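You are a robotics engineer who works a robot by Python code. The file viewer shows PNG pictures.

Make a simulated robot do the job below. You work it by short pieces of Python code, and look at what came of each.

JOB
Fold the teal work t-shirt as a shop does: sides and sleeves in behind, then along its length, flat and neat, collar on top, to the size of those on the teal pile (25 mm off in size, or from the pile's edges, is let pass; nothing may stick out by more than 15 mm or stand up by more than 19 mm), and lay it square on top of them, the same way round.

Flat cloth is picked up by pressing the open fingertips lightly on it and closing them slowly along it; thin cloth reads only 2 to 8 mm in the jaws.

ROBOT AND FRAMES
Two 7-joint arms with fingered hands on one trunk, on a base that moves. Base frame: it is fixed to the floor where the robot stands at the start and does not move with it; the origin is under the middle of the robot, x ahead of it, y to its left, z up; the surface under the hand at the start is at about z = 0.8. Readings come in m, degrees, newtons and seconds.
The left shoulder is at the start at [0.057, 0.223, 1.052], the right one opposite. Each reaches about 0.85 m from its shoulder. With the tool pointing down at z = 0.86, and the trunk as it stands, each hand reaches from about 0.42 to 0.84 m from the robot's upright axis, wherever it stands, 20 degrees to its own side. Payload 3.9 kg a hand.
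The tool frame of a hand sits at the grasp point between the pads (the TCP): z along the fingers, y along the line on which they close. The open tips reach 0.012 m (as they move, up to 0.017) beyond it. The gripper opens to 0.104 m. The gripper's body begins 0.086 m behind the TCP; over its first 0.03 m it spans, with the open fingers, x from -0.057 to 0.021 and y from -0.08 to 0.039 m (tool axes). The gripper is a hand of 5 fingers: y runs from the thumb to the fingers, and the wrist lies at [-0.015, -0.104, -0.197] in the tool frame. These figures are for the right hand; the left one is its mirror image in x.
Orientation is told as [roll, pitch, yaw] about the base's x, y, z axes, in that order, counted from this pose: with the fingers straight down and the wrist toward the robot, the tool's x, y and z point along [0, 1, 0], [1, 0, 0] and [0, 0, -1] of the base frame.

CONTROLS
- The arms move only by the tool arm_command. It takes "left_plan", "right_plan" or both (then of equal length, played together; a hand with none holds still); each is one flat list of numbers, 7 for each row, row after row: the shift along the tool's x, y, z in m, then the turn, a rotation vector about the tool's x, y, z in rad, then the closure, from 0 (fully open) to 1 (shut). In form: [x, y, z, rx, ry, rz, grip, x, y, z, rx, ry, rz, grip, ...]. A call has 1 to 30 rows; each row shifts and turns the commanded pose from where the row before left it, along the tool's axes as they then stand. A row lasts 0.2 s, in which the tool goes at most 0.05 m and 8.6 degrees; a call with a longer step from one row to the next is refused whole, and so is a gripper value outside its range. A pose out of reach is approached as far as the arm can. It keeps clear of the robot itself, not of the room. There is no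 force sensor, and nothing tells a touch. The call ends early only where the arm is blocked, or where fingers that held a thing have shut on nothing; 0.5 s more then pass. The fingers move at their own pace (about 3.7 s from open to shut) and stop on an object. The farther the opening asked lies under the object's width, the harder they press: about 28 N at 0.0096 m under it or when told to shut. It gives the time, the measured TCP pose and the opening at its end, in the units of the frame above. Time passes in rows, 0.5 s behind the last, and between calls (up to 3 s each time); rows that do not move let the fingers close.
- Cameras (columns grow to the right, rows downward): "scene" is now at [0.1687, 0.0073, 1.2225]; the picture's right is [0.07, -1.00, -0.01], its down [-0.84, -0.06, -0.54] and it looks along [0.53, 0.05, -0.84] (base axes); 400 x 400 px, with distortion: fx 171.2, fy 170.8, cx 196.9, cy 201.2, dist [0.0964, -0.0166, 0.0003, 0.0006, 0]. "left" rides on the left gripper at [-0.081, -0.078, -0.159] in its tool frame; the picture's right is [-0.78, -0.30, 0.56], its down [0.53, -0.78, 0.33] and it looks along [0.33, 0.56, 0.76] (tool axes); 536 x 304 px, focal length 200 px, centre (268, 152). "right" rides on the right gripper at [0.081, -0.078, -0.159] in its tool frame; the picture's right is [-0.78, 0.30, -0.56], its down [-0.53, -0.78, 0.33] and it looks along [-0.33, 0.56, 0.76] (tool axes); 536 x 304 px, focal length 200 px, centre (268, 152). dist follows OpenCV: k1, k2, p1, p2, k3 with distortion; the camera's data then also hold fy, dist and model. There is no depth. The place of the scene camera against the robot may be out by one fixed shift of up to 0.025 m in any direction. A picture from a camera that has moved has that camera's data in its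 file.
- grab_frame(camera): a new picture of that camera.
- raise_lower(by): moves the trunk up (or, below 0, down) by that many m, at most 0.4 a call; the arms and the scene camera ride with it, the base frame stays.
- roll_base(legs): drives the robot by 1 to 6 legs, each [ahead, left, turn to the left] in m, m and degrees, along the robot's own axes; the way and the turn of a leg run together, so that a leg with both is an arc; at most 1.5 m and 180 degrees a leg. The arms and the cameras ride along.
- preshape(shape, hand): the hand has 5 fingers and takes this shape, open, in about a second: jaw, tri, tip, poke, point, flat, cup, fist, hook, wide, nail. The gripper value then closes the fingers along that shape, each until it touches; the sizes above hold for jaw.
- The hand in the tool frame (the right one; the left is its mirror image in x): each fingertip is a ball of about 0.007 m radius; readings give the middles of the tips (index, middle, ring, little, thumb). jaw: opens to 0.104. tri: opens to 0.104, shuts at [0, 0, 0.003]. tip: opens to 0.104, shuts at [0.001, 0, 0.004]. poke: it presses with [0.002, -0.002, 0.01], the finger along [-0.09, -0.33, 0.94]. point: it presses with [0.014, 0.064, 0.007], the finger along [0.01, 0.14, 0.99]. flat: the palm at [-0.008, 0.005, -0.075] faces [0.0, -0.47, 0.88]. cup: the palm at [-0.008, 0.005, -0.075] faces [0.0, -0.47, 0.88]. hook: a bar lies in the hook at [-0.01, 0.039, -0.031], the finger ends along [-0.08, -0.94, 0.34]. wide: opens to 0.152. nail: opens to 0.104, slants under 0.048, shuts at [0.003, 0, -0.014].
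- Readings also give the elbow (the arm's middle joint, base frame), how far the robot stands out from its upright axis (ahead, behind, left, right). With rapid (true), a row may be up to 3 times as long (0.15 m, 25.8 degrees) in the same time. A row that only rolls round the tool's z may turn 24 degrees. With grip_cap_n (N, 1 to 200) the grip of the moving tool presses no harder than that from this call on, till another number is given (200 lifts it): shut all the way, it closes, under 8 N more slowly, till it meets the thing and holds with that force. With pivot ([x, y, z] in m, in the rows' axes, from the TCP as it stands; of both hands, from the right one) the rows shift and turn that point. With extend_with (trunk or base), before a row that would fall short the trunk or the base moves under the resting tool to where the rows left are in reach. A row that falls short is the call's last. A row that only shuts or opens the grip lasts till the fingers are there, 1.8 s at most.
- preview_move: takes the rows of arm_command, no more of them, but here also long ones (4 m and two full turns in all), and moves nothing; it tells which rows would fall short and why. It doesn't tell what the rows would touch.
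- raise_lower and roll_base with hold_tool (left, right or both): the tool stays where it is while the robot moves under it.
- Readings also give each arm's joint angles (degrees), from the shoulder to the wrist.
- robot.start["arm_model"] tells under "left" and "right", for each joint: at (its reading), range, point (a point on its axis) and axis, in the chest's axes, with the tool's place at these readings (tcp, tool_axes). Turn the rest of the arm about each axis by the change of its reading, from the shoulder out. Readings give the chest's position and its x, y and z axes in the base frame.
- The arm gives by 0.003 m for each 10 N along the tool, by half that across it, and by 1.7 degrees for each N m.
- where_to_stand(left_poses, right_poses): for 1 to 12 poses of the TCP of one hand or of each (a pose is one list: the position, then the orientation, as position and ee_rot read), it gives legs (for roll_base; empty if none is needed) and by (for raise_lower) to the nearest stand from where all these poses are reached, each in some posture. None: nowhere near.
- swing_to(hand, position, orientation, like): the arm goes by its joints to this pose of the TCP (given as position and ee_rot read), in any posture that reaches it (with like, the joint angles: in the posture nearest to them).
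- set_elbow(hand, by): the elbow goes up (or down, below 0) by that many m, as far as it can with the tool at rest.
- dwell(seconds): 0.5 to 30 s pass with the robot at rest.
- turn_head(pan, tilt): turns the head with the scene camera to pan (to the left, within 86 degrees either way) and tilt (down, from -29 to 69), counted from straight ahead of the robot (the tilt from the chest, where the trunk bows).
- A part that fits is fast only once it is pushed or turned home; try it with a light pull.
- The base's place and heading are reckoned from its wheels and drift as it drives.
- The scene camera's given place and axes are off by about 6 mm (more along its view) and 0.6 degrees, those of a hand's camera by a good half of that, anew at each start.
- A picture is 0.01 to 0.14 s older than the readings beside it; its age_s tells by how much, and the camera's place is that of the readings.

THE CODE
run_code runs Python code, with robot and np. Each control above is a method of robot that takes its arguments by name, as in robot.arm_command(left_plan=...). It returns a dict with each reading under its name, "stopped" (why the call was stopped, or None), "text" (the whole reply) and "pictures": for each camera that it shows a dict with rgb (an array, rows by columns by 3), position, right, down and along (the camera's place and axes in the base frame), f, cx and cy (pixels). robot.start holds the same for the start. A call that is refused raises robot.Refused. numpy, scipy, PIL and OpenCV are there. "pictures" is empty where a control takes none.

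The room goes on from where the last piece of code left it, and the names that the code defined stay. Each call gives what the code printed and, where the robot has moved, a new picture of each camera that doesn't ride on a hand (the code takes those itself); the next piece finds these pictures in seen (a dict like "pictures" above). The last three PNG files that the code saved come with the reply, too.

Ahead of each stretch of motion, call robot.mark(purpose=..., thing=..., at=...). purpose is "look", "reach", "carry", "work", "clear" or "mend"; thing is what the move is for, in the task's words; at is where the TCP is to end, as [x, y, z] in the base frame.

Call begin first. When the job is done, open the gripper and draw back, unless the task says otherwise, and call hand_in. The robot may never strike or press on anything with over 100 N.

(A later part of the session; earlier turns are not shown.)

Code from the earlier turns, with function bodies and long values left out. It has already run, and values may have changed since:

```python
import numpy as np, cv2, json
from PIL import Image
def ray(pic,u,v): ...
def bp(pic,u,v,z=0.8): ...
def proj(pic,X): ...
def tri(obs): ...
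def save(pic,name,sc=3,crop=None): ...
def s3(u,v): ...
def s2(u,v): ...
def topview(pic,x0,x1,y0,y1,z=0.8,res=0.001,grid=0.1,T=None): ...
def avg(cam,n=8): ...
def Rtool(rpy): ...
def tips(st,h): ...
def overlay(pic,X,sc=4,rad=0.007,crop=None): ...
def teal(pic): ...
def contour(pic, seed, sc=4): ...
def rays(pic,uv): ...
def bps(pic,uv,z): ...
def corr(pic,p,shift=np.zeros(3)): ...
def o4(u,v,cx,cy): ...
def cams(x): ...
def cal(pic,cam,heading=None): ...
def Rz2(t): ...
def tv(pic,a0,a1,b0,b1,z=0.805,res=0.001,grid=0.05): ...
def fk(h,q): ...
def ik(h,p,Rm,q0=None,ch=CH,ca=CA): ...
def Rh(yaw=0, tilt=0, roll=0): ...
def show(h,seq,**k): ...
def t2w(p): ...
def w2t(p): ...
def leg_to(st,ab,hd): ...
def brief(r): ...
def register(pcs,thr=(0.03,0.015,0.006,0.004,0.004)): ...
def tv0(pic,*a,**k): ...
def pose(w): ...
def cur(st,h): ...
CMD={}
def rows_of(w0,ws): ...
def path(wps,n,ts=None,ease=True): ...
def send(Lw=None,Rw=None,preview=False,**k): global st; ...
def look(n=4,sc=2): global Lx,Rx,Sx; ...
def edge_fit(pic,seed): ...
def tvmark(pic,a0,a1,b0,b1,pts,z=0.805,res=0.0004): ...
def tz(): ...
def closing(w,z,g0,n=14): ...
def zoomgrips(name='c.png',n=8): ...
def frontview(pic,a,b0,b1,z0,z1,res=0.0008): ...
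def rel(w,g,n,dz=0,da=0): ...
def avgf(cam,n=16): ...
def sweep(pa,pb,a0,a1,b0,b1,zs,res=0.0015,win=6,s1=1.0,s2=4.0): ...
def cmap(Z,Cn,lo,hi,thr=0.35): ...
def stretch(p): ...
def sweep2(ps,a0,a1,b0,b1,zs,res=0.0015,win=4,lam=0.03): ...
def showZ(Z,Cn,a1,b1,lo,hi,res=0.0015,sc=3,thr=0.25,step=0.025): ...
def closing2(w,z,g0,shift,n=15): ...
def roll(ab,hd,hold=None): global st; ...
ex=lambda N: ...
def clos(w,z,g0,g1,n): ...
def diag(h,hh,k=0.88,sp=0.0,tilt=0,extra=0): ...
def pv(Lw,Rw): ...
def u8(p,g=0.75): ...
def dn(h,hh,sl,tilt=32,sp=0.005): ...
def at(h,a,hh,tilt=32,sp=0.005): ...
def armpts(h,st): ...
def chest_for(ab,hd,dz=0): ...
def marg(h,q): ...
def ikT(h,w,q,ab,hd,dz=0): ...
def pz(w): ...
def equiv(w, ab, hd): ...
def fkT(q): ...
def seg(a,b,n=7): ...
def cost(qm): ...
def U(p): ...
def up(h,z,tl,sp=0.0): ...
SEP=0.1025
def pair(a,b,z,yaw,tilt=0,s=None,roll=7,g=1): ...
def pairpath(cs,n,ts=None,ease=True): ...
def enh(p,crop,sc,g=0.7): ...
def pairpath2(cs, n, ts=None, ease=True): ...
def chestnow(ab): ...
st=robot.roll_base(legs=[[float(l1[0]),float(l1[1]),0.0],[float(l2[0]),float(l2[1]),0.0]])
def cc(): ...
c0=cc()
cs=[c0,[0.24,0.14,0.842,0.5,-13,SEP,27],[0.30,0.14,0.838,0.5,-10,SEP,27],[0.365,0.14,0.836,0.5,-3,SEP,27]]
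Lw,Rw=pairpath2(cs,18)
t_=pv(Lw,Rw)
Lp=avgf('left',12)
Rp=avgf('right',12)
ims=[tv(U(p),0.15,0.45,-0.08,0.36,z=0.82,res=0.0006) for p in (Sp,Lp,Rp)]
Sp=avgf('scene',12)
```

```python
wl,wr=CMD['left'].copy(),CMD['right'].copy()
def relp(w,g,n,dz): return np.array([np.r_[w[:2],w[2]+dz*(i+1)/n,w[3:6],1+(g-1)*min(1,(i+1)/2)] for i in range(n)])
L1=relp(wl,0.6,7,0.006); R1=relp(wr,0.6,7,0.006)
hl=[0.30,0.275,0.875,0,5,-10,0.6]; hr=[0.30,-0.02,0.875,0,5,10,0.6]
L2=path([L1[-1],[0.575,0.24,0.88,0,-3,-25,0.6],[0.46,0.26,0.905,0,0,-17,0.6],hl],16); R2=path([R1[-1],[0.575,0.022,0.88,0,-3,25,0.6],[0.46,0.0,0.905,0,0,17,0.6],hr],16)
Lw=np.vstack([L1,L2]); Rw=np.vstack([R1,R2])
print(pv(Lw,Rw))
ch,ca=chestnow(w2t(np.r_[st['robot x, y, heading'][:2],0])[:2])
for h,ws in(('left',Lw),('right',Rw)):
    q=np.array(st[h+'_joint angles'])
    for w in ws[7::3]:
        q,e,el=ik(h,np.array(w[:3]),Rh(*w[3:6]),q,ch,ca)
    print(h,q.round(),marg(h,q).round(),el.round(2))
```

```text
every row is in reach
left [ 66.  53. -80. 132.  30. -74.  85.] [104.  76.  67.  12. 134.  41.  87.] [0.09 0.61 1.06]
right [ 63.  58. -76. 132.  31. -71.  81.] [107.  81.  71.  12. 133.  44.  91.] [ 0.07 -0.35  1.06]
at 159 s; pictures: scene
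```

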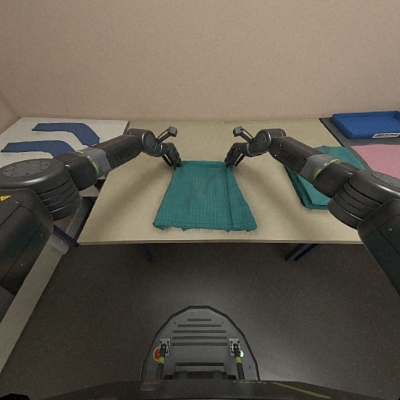

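```python
hl=[0.425,0.275,0.885,0,20,-10,0.6]; hr=[0.425,-0.02,0.885,0,20,10,0.6]
L2=path([L1[-1],[0.575,0.24,0.878,0,0,-25,0.6],[0.50,0.26,0.895,0,10,-17,0.6],hl],12); R2=path([R1[-1],[0.575,0.022,0.878,0,0,25,0.6],[0.50,0.0,0.895,0,10,17,0.6],hr],12)
Lw=np.vstack([L1,L2]); Rw=np.vstack([R1,R2])
t_=pv(Lw,Rw); print(t_)
if t_.startswith('every'):
    robot.mark(purpose='mend',thing='teal t-shirt: let go of the fold, go to the hem corners',at=t2w([0.28,0.128,0.885]).tolist())
    send(Lw,Rw); roll([-0.27,0.135],0.3)
    look()
    Sp=avgf('scene',12); Lp=avgf('left',12); Rp=avgf('right',12)
    ims=[tv(U(p),0.2,0.45,-0.1,0.36,z=0.81,res=0.0005) for p in (Sp,Lp,Rp)]
    Image.fromarray(np.vstack(ims)).save('c.png')
```

```text
every row is in reach
t 165.3 stopped None base [-0.0837, 0.1696, -15.9] chest [-0.0908, 0.1716, 1.1528]
  left [0.4239 0.2734 0.8859] [-10.1, -19.9, np.float64(-0.2)] gap 0.0422 q [83.3, 46.2, -100.4, 112.7, 16.6, -56.3, 95.9]
  right [ 0.4243 -0.0207  0.8852] [10.0, -20.2, np.float64(0.2)] gap 0.0416 q [69.1, 52.2, -83.3, 114.0, 16.9, -55.9, 84.2]
t 167.3 stopped None base [-0.215, 0.2005, -15.8] chest [-0.2249, 0.2061, 1.1528]
  left [0.2862 0.2674 0.8859] [-10.1, -20.1, np.float64(0.2)] gap 0.0422 q [83.1, 46.1, -100.2, 112.7, 16.2, -56.9, 96.3]
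  right [ 0.2859 -0.0275  0.8853] [10.0, -20.1, np.float64(0.1)] gap 0.0416 q [69.1, 52.2, -83.2, 113.9, 17.0, -55.8, 84.1]
at 167 s; pictures: scene, a.png, b.png, c.png
```

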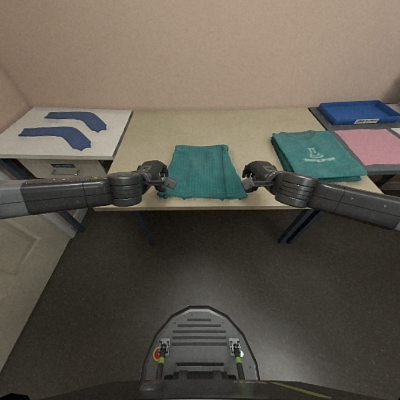

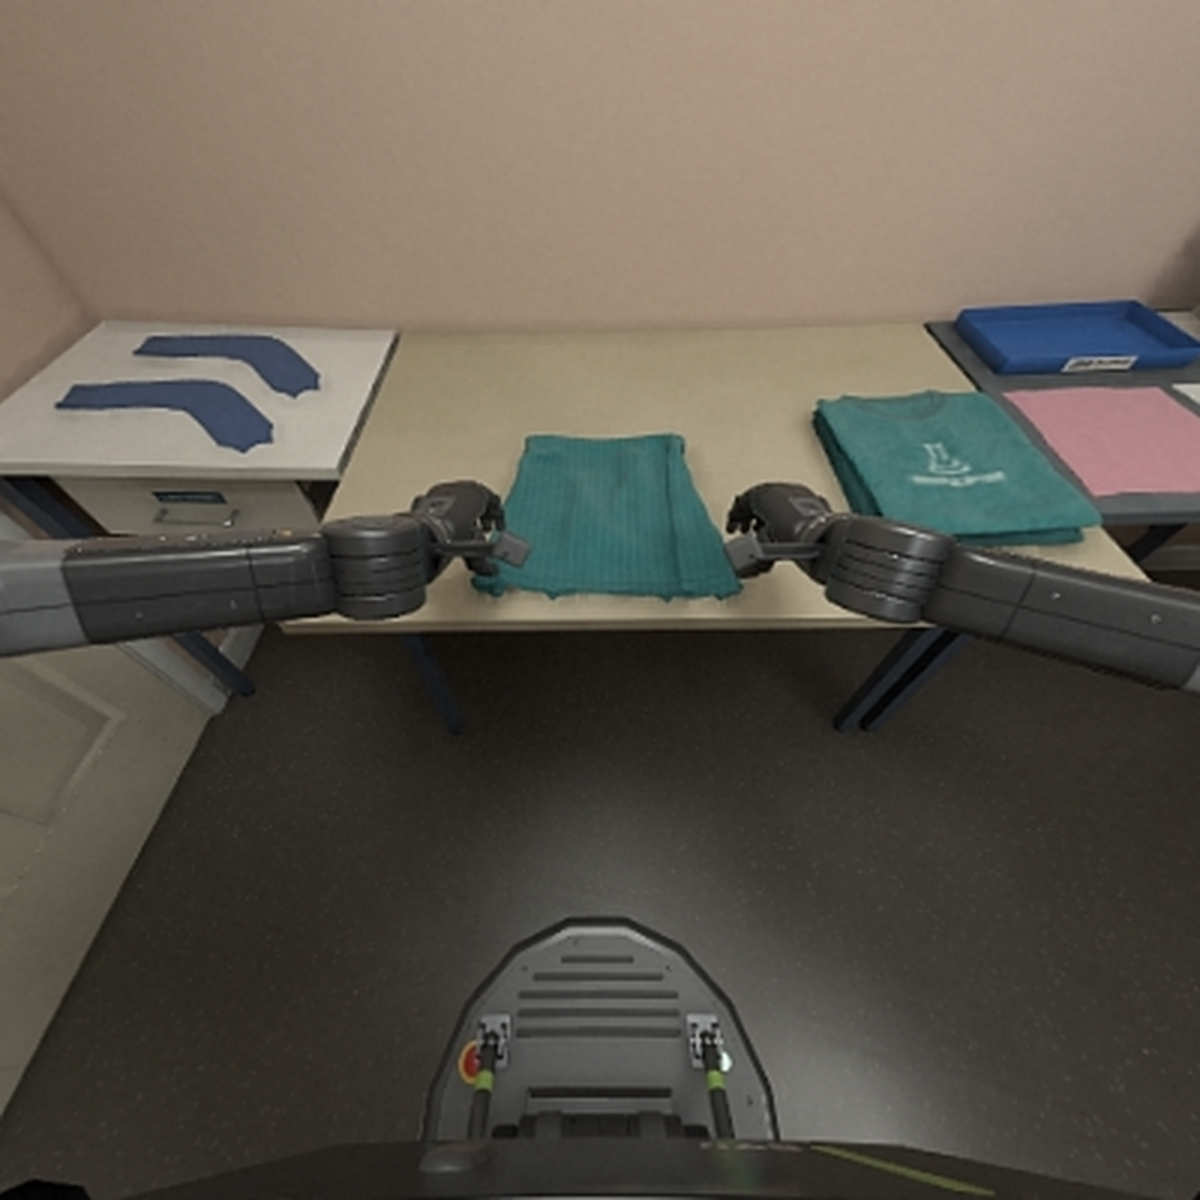

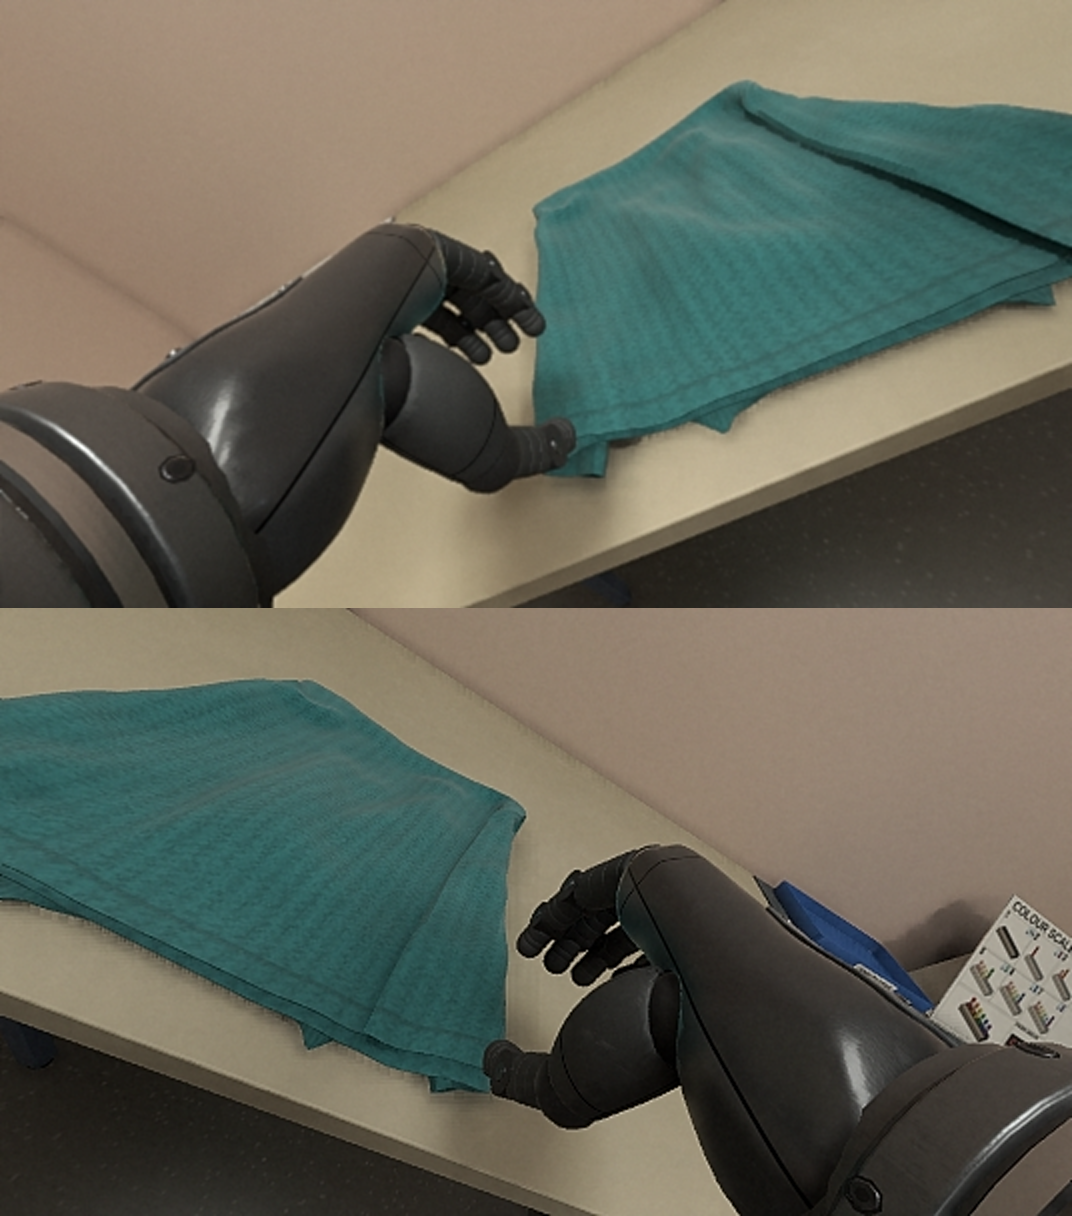

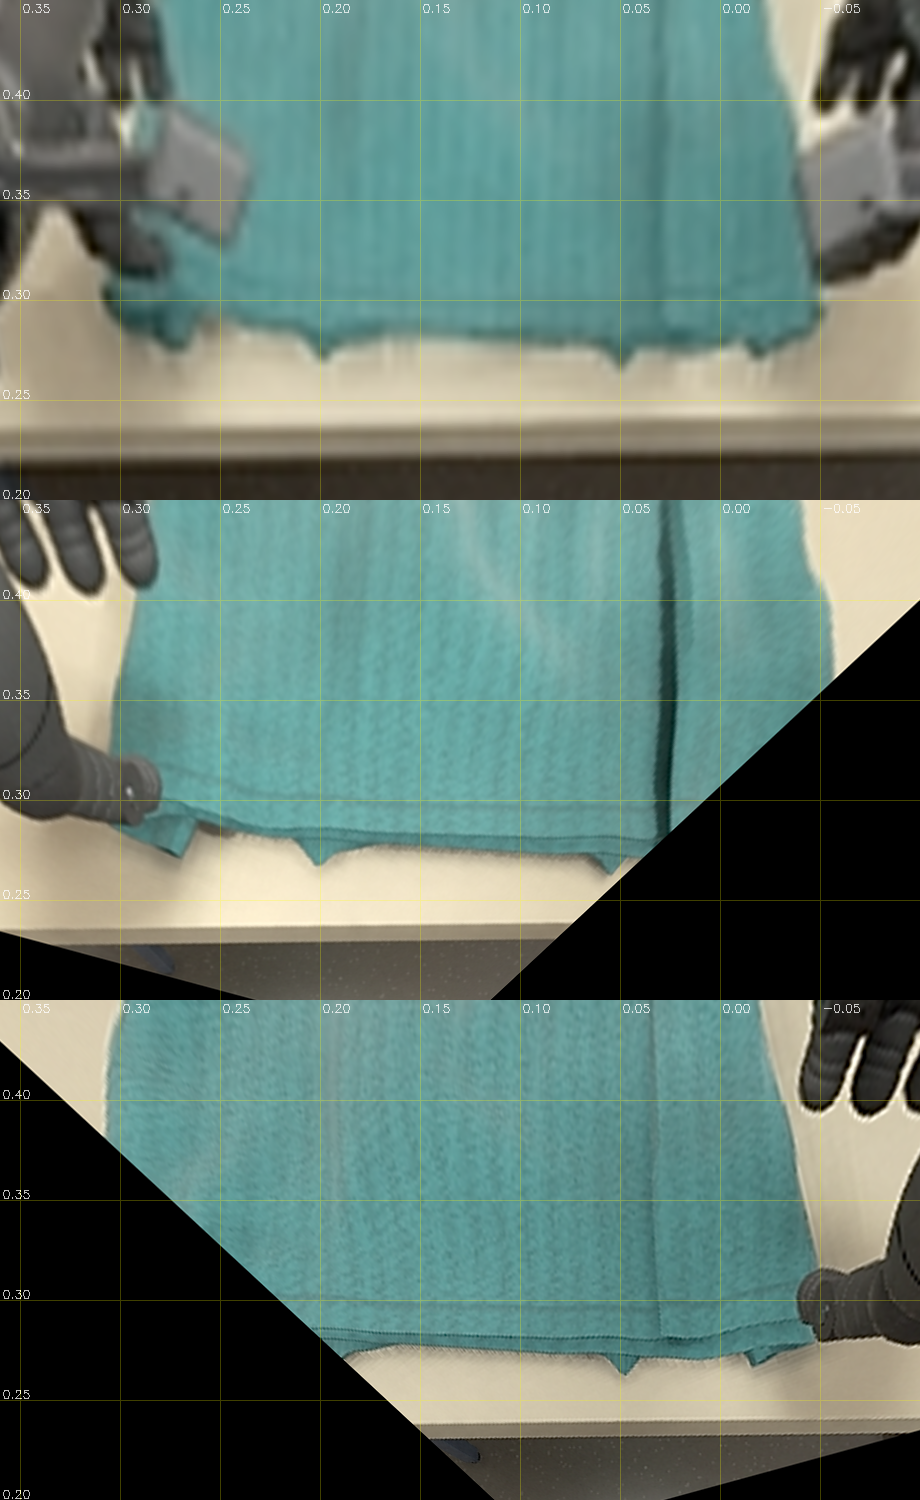

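```python
Lp=avgf('left',24); Rp=avgf('right',24); Sp=avgf('scene',24)
def zoom(p,crop,sc,gam=0.8,grid=10):
    x=p['rgb'][crop[1]:crop[3],crop[0]:crop[2]].astype('f')
    x=cv2.resize(x,None,fx=sc,fy=sc,interpolation=cv2.INTER_CUBIC)
    x=(np.clip(x/170,0,1)**gam*255).astype('uint8')
    for u in range((crop[0]//grid+1)*grid,crop[2],grid): 
        X=int((u-crop[0]+0.5)*sc); cv2.line(x,(X,0),(X,6),(255,255,0),1); cv2.putText(x,str(u),(X-12,18),0,0.35,(255,255,0),1)
    for v in range((crop[1]//grid+1)*grid,crop[3],grid): 
        Y=int((v-crop[1]+0.5)*sc); cv2.line(x,(0,Y),(6,Y),(255,255,0),1); cv2.putText(x,str(v),(8,Y+4),0,0.35,(255,255,0),1)
    return x
Image.fromarray(np.vstack([zoom(Lp,(255,190,385,260),9),zoom(Rp,(135,190,265,260),9)])).save('a.png')
Image.fromarray(zoom(Sp,(150,175,255,215),11)).save('b.png')
```

```text
at 167 s; pictures: a.png, b.png
```

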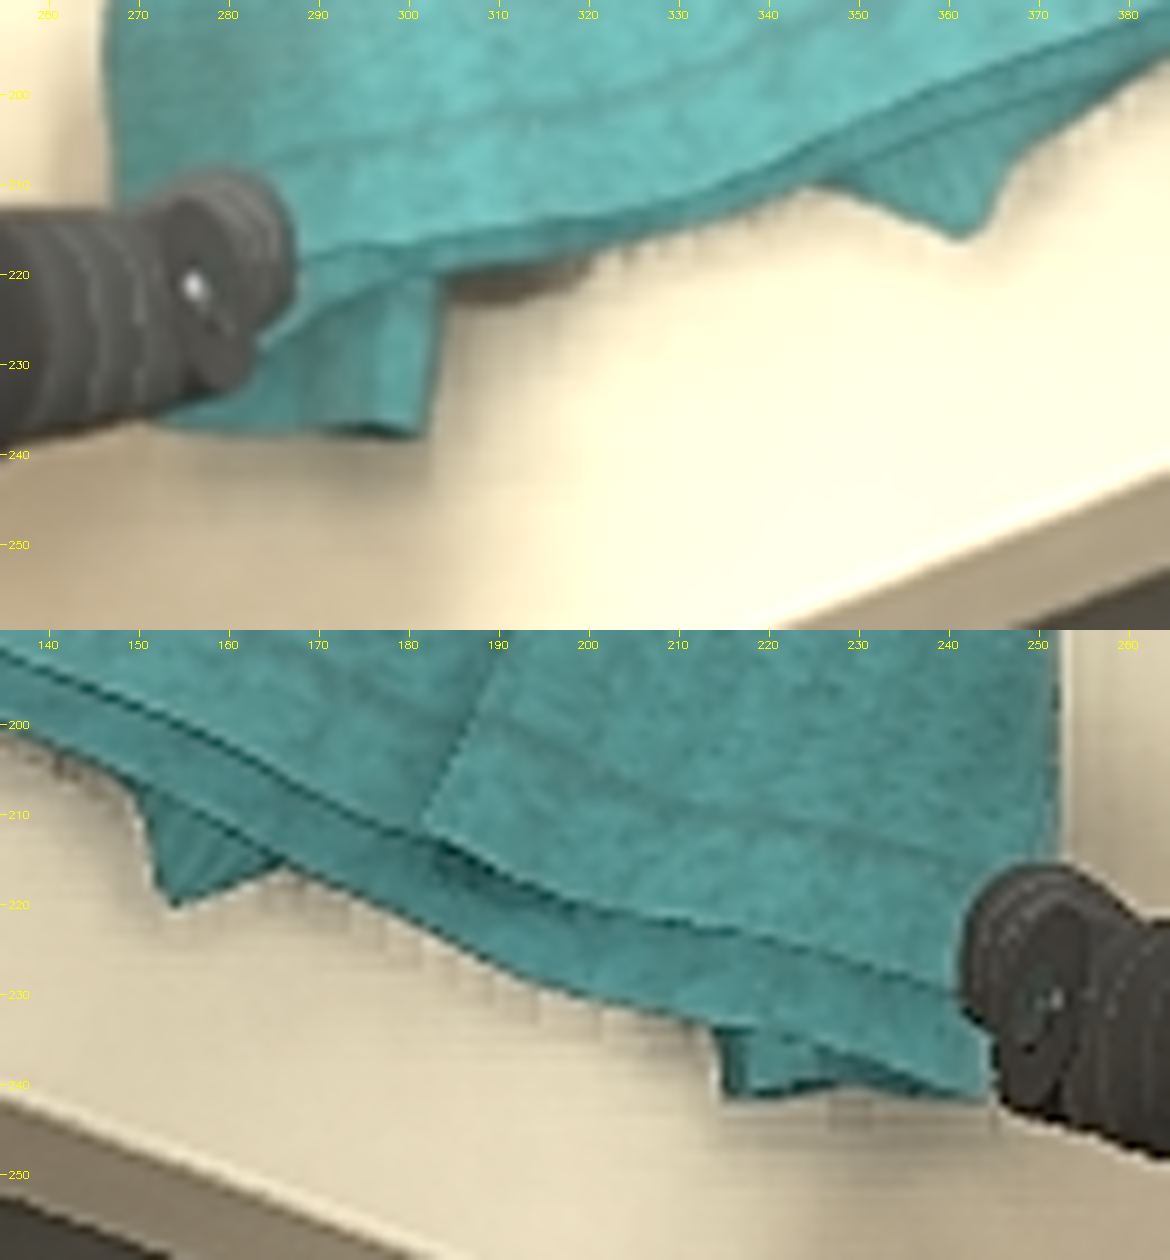

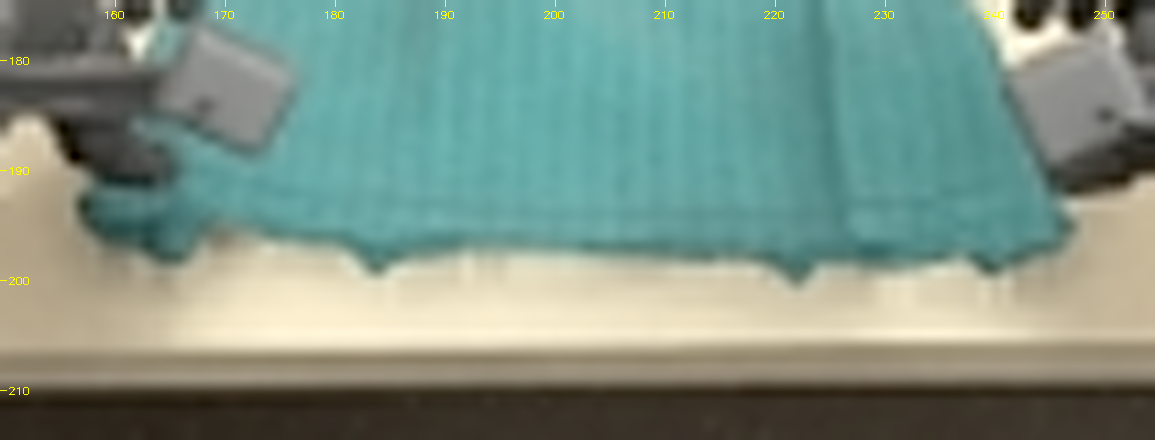

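```python
def T3(*o):
    X,r_=tri(o); return w2t(X).round(4),r_
print('L corner',T3((Lp,301.5,238),(Sp,165.6,198.6)))
print('R corner',T3((Rp,215,242),(Sp,239.6,199.5)))
print('L neck',T3((Lp,361.5,216),(Sp,183.8,199.7)))
print('R neck',T3((Rp,154,220.3),(Sp,222,200.6)))
for z in(0.802,0.81,0.82):
    print(z,'L',[w2t(bp(Lp,u,v,z))[:2].round(3).tolist() for u,v in((301.5,238),(303.5,220),(272,237),(284,228),(361.5,216))],'\n   R',[w2t(bp(Rp,u,v,z))[:2].round(3).tolist() for u,v in((215,242),(214,233),(244,242),(241,230),(154,220.3))])
zs=np.arange(0.795,0.85,0.001)
Z,Cn=sweep2([Lp,Rp],0.25,0.65,-0.08,0.33,zs,res=0.001,win=3,lam=0.01)
Image.fromarray(showZ(Z,Cn,0.65,0.33,0.80,0.85,res=0.001,sc=3)).save('a.png')
tz()
```

```text
L corner (array([0.2644, 0.2667, 0.8222]), [array([-0.1,  0. ]), array([0., 0.])])
R corner (array([ 0.2578, -0.0133,  0.8266]), [array([0.2, 0.2]), array([-0.1, -0. ])])
L neck (array([0.2714, 0.2002, 0.8052]), [array([ 0.8, -1.6]), array([-0.4,  0.3])])
R neck (array([0.2647, 0.0486, 0.8087]), [array([-0.3, -1.7]), array([0.3, 0.3])])
0.802 L [[0.276, 0.272], [0.296, 0.263], [0.292, 0.308], [0.297, 0.29], [0.272, 0.202]] 
   R [[0.27, -0.018], [0.279, -0.013], [0.284, -0.05], [0.296, -0.042], [0.267, 0.048]]
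0.81 L [[0.271, 0.27], [0.29, 0.261], [0.287, 0.305], [0.291, 0.287], [0.268, 0.202]] 
   R [[0.266, -0.016], [0.275, -0.012], [0.279, -0.047], [0.291, -0.04], [0.263, 0.047]]
0.82 L [[0.266, 0.267], [0.284, 0.259], [0.28, 0.3], [0.285, 0.284], [0.262, 0.203]] 
   R [[0.261, -0.014], [0.269, -0.01], [0.273, -0.044], [0.285, -0.037], [0.258, 0.046]]
left [[0.3133, 0.2602, 0.893], [0.3148, 0.2778, 0.8894], [0.315, 0.2952, 0.8909], [0.3122, 0.3121, 0.8999], [0.2598, 0.2672, 0.8737]]
right [[0.313, -0.021, 0.892], [0.3141, -0.0374, 0.889], [0.3132, -0.0542, 0.8903], [0.3132, -0.072, 0.9007], [0.2593, -0.0264, 0.8719]]
at 167 s; pictures: a.png
```

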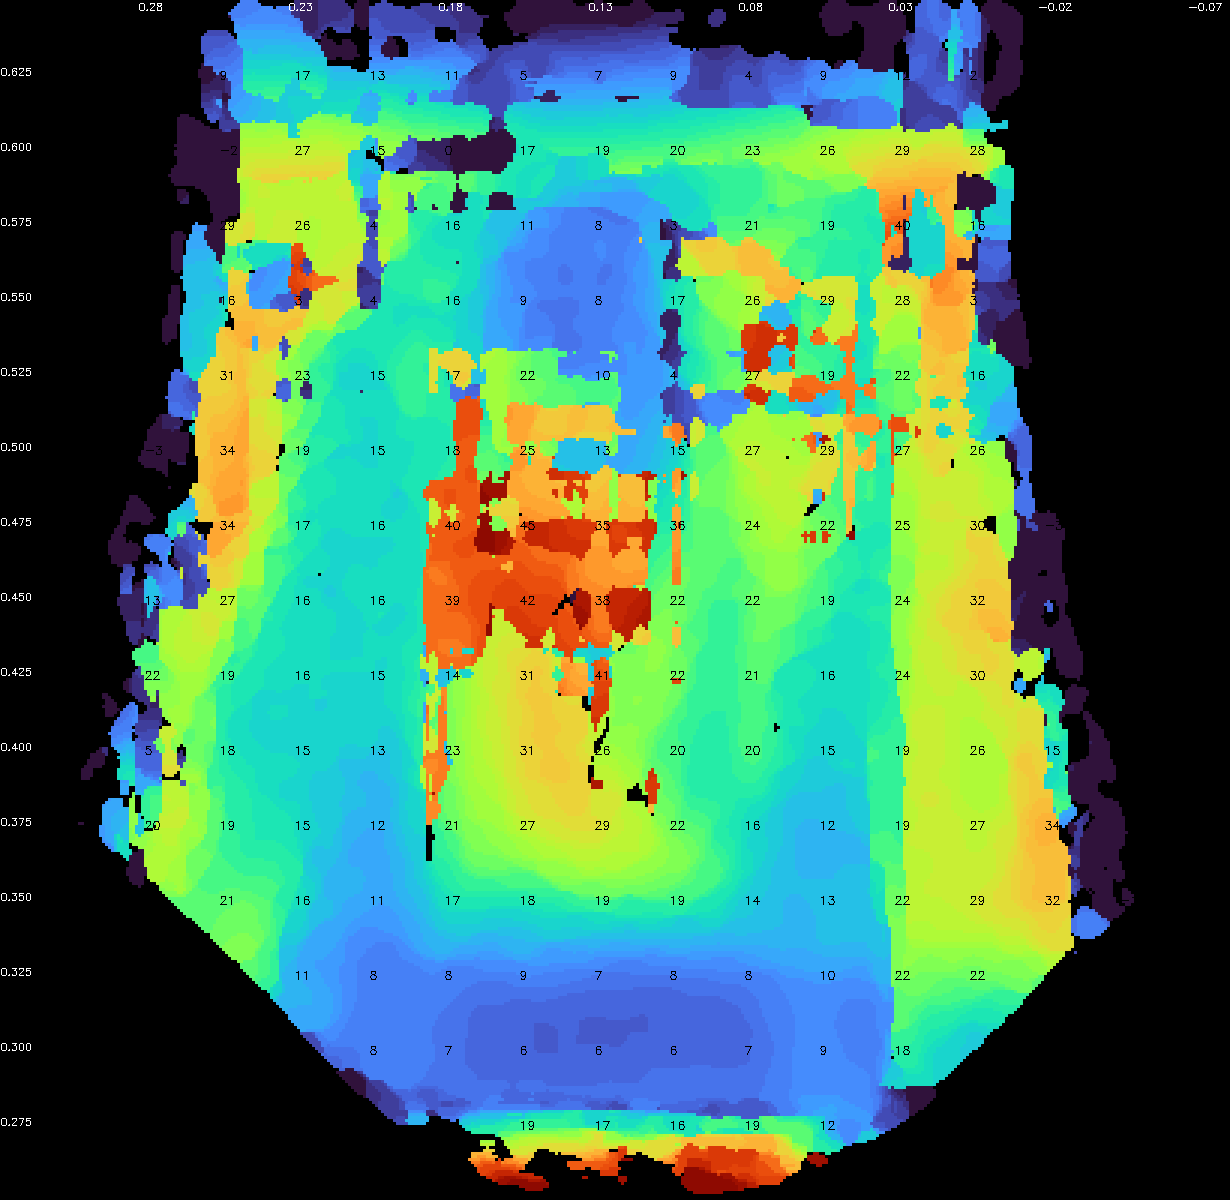

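```python
def wT(T,g,yaw,tilt,rl):
    # waypoint that puts the thumb's tip at T
    Rm=Rh(yaw,tilt,rl); off=Rm@np.array([0,-(0.06-0.052*g),0.0025])
    return np.r_[np.array(T)-off,yaw,tilt,rl,g]
def thumb(h): return w2t(tips(st,h))[4]
TL,TR=thumb('left'),thumb('right')
def tpath(pts,n,sg,ts=None):
    P_=path(pts,n,ts); return np.array([wT(p[:3],p[3],0,p[4],sg*p[5]) for p in P_])
Lw=tpath([[*TL,0.6,20,10],[0.250,0.28,0.835,0.5,28,10],[0.258,0.283,0.8095,0.45,30,10],[0.275,0.283,0.808,0.45,30,10],[0.298,0.283,0.808,0.45,30,10]],16,-1,ts=[0,0.3,0.55,0.72,1])
Rw=tpath([[*TR,0.6,20,10],[0.246,-0.028,0.835,0.5,28,10],[0.252,-0.028,0.8095,0.45,30,10],[0.268,-0.028,0.808,0.45,30,10],[0.291,-0.028,0.808,0.45,30,10]],16,1,ts=[0,0.3,0.55,0.72,1])
t_=pv(Lw,Rw); print(t_)
if t_.startswith('every'):
    robot.mark(purpose='reach',thing='hem corners of the teal t-shirt',at=t2w((Lw[-1,:3]+Rw[-1,:3])/2).tolist())
    send(Lw,Rw); tz(); look()
    Lp=avgf('left',12); Rp=avgf('right',12)
    Image.fromarray(np.vstack([zoom(Lp,(220,130,370,240),7),zoom(Rp,(166,130,316,240),7)])).save('a.png')
```

```text
every row is in reach
t 171.0 stopped None base [-0.2149, 0.2005, -15.8] chest [-0.2257, 0.2063, 1.1529]
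  left [0.328  0.2833 0.8305] [-9.9, -29.9, np.float64(0.1)] gap 0.0573 q [71.7, 43.5, -99.2, 100.4, -8.0, -49.2, 107.0]
  right [ 0.3207 -0.0285  0.8296] [10.0, -29.8, np.float64(0.2)] gap 0.0563 q [58.5, 47.5, -82.4, 102.7, -7.7, -47.0, 95.4]
left [[0.3602, 0.2774, 0.8457], [0.3608, 0.293, 0.8426], [0.3615, 0.3115, 0.8446], [0.358, 0.3273, 0.853], [0.297, 0.2828, 0.8096]]
right [[0.3521, -0.0226, 0.8445], [0.3539, -0.0385, 0.8422], [0.3538, -0.0557, 0.8434], [0.3513, -0.0732, 0.8519], [0.2913, -0.0287, 0.8096]]
at 171 s; pictures: scene, b.png, a.png
```

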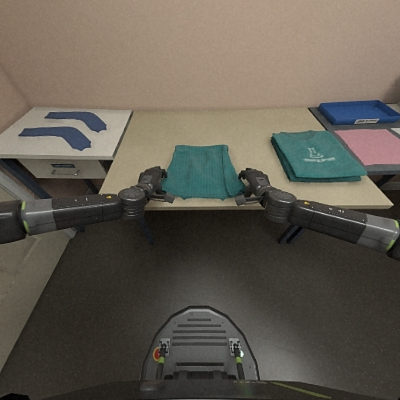

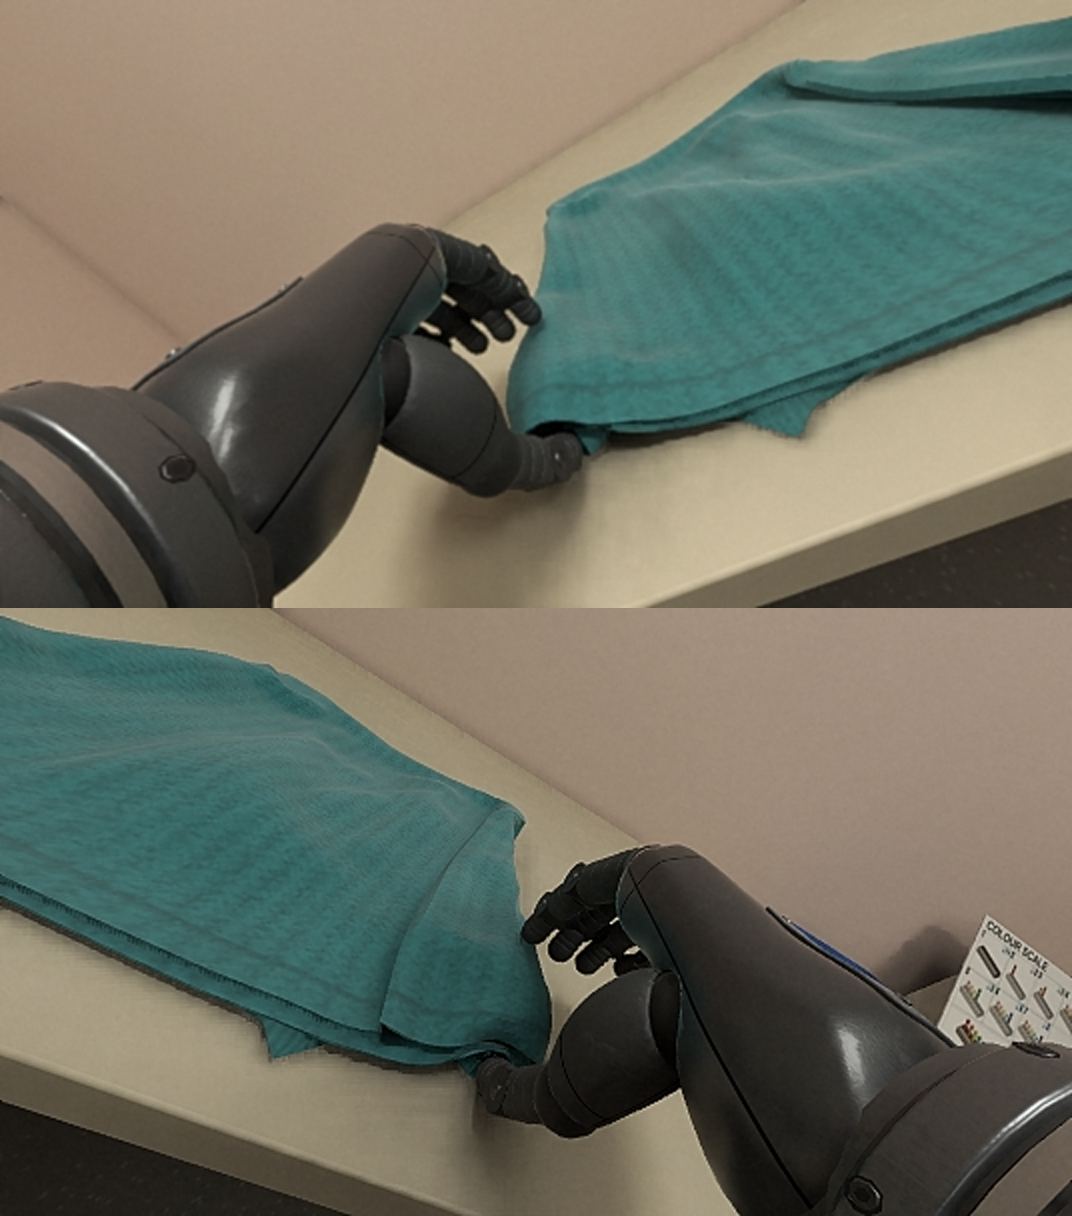

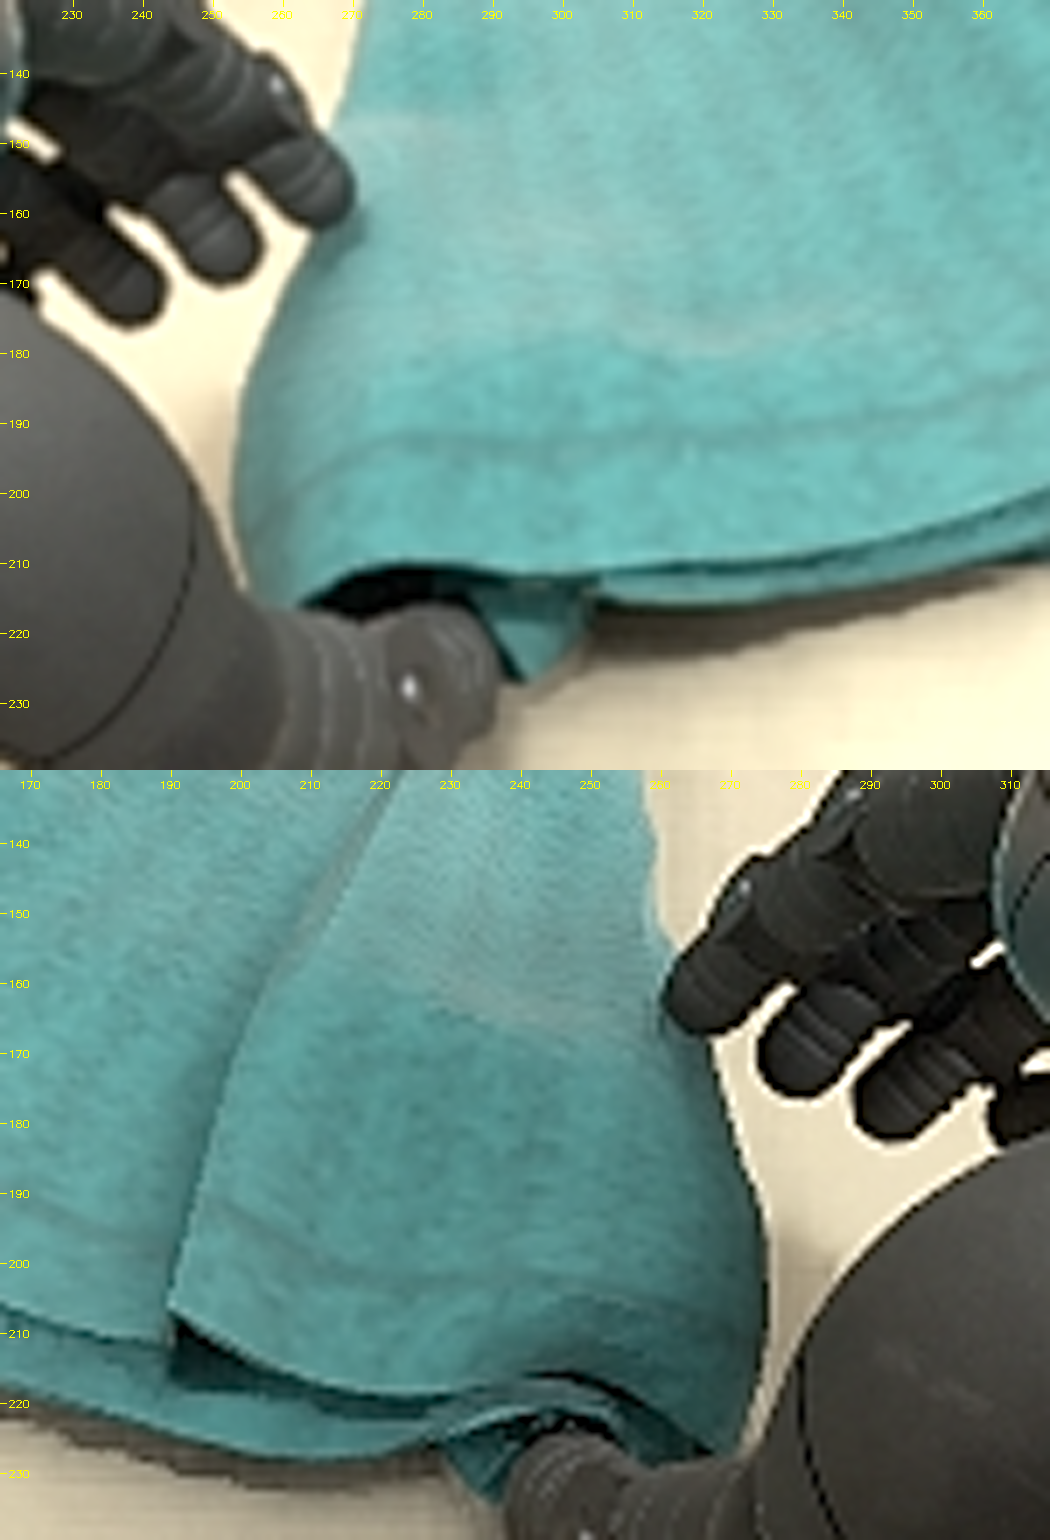

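```python
for h,p in(('left',Lp),('right',Rp)): print(h,proj(p,tips(st,h))[0].round(1).tolist())
Sp=avgf('scene',12)
ims=[tv(U(p),0.23,0.42,-0.1,0.36,z=0.81,res=0.0005) for p in (Sp,Lp,Rp)]
Image.fromarray(np.vstack(ims)).save('c.png')
for z in(0.815,0.825,0.835):
    print(z,[w2t(bp(Lp,u,v,z))[:2].round(3).tolist() for u,v in((278,210),(263,216),(295,227),(253,195))],[w2t(bp(Rp,u,v,z))[:2].round(3).tolist() for u,v in((246,216),(246,221),(270,227),(236,234),(275,200))])
```

```text
left [[264.1, 157.5], [253.0, 166.1], [237.7, 172.1], [220.8, 174.9], [282.9, 227.9]]
right [[266.8, 161.4], [278.8, 169.2], [293.1, 175.8], [311.6, 179.1], [247.5, 232.4]]
0.815 [[0.313, 0.283], [0.315, 0.299], [0.288, 0.27], [0.352, 0.31]] [[0.302, -0.023], [0.297, -0.023], [0.302, -0.047], [0.281, -0.018], [0.34, -0.051]]
0.825 [[0.302, 0.278], [0.304, 0.293], [0.279, 0.267], [0.338, 0.304]] [[0.292, -0.019], [0.287, -0.02], [0.292, -0.041], [0.272, -0.014], [0.327, -0.045]]
0.835 [[0.291, 0.274], [0.292, 0.288], [0.27, 0.264], [0.324, 0.297]] [[0.281, -0.016], [0.277, -0.016], [0.282, -0.036], [0.264, -0.011], [0.313, -0.039]]
at 171 s; pictures: c.png
```

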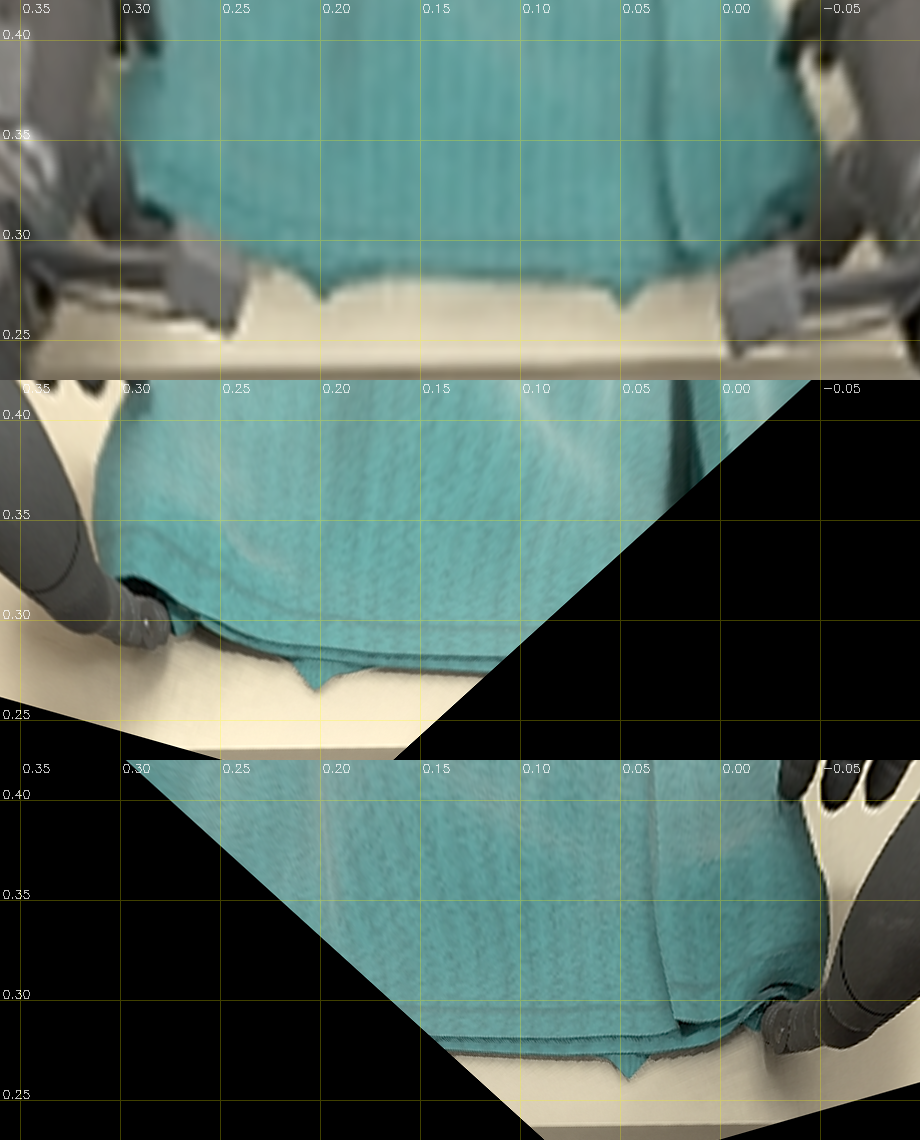

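```python
Lw=tpath([[0.298,0.283,0.808,0.45,30,10],[0.299,0.281,0.809,0.68,30,10],[0.302,0.280,0.817,1.0,30,10]],12,-1,ts=[0,0.45,1])
Rw=tpath([[0.291,-0.028,0.808,0.45,30,10],[0.292,-0.026,0.809,0.68,30,10],[0.295,-0.024,0.817,1.0,30,10]],12,1,ts=[0,0.45,1])
Lw=np.vstack([Lw,[Lw[-1]]*3]); Rw=np.vstack([Rw,[Rw[-1]]*3])
Lw=np.vstack([Lw,path([Lw[-1],Lw[-1]+[0.012,0,0.07,0,0,0,0]],7)]); Rw=np.vstack([Rw,path([Rw[-1],Rw[-1]+[0.015,0,0.07,0,0,0,0]],7)])
robot.mark(purpose='mend',thing='hem of the teal t-shirt: pinch and lift it off the collar half',at=t2w((Lw[-1,:3]+Rw[-1,:3])/2).tolist())
send(Lw,Rw); tz(); look()
Sp=avgf('scene',12); Image.fromarray(zoom(Sp,(140,135,265,215),9)).save('a.png')
```

```text
t 176.1 stopped None base [-0.2149, 0.2005, -15.8] chest [-0.225, 0.2062, 1.1533]
  left [0.3193 0.2807 0.8937] [-9.9, -30.0, np.float64(0.1)] gap 0.0029 q [79.2, 46.5, -99.0, 108.9, 1.3, -53.6, 101.4]
  right [ 0.3147 -0.0247  0.8941] [10.0, -29.9, np.float64(0.2)] gap 0.0021 q [64.9, 50.3, -81.1, 110.7, 2.4, -52.5, 89.2]
left [[0.3335, 0.2749, 0.8975], [0.3301, 0.2898, 0.8928], [0.3251, 0.3081, 0.8924], [0.3216, 0.3237, 0.8994], [0.3177, 0.2776, 0.8929]]
right [[0.326, -0.0164, 0.8967], [0.3233, -0.0355, 0.8931], [0.3205, -0.0509, 0.8903], [0.317, -0.0688, 0.9], [0.3128, -0.0216, 0.8937]]
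at 176 s; pictures: scene, b.png, a.png
```

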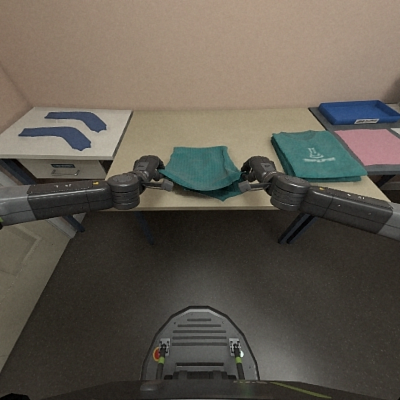

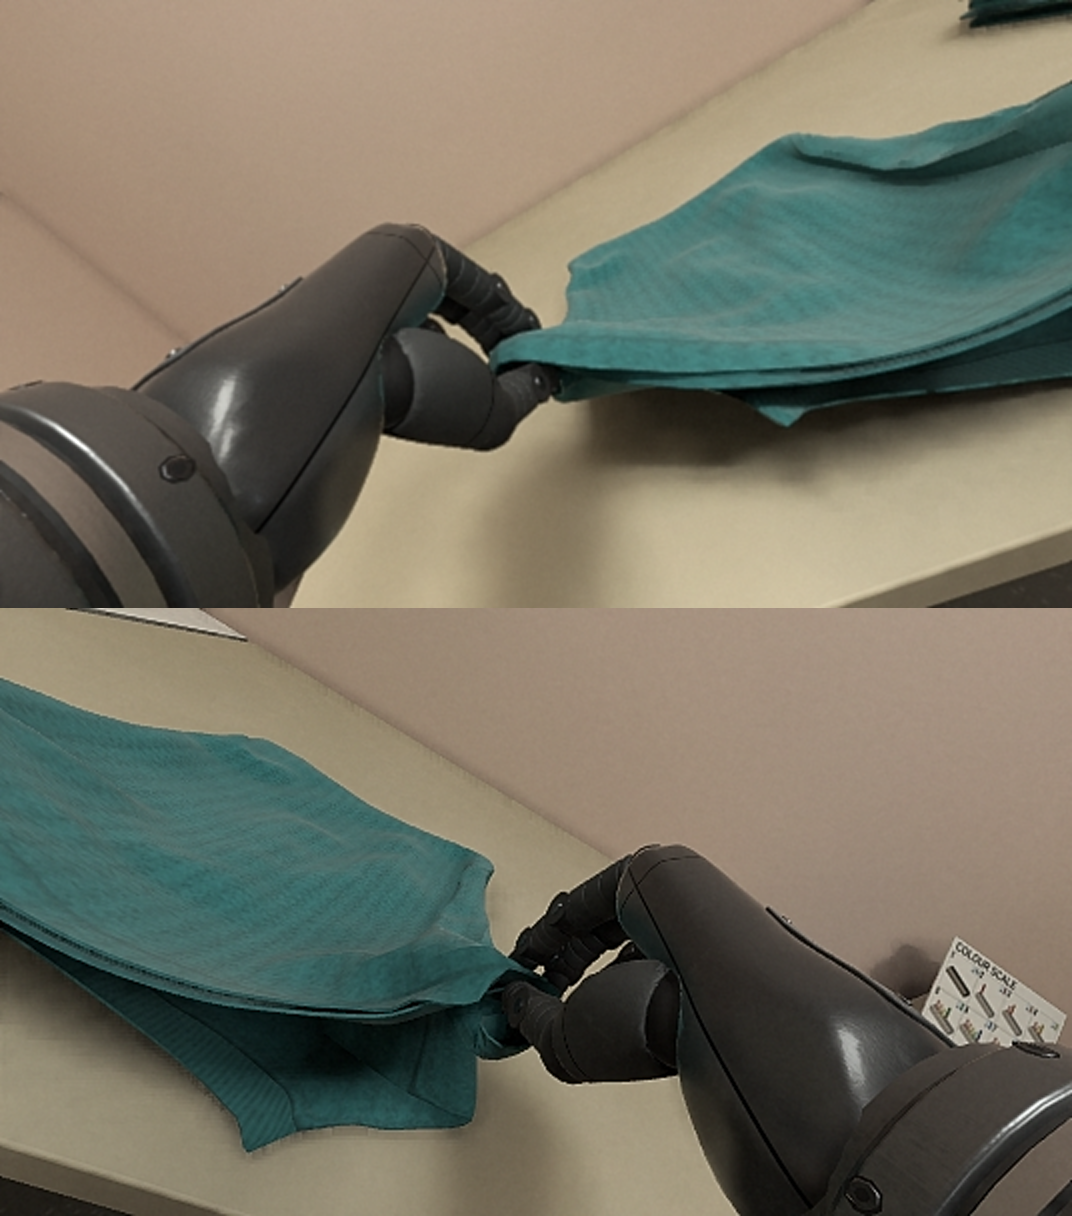

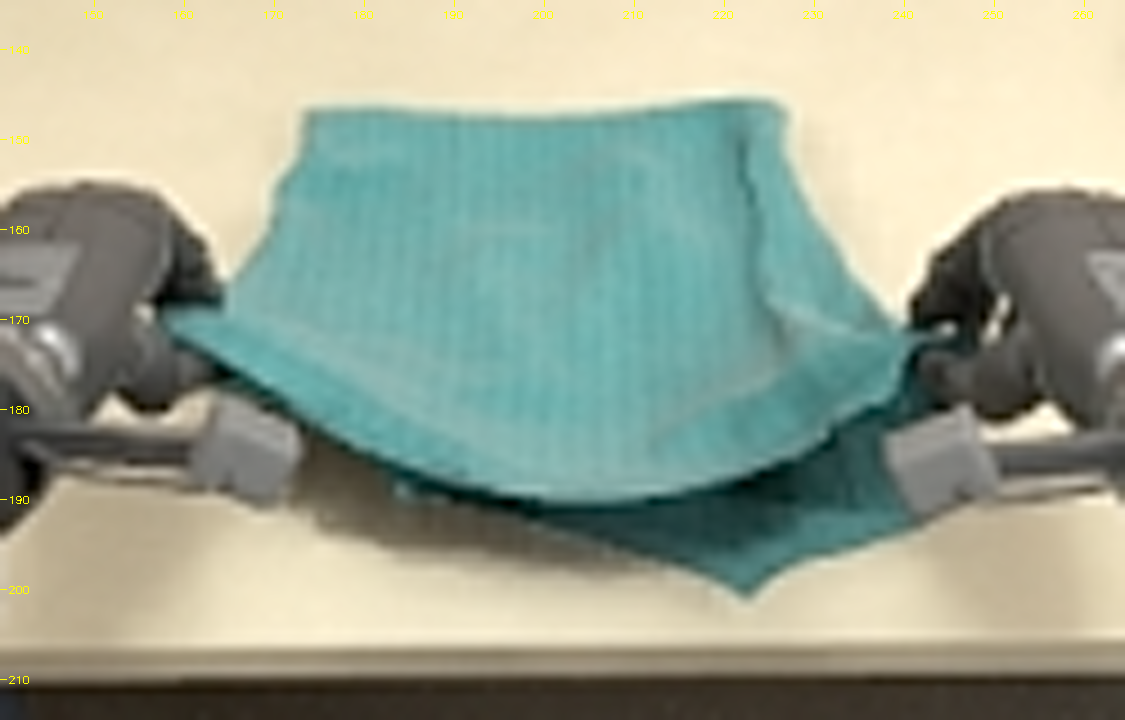

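```python
Lp=avgf('left',24); Rp=avgf('right',24)
Image.fromarray(np.vstack([zoom(Lp,(225,140,355,225),9,0.7),zoom(Rp,(185,150,315,245),9,0.7)])).save('a.png')
```

```text
at 176 s; pictures: a.png
```

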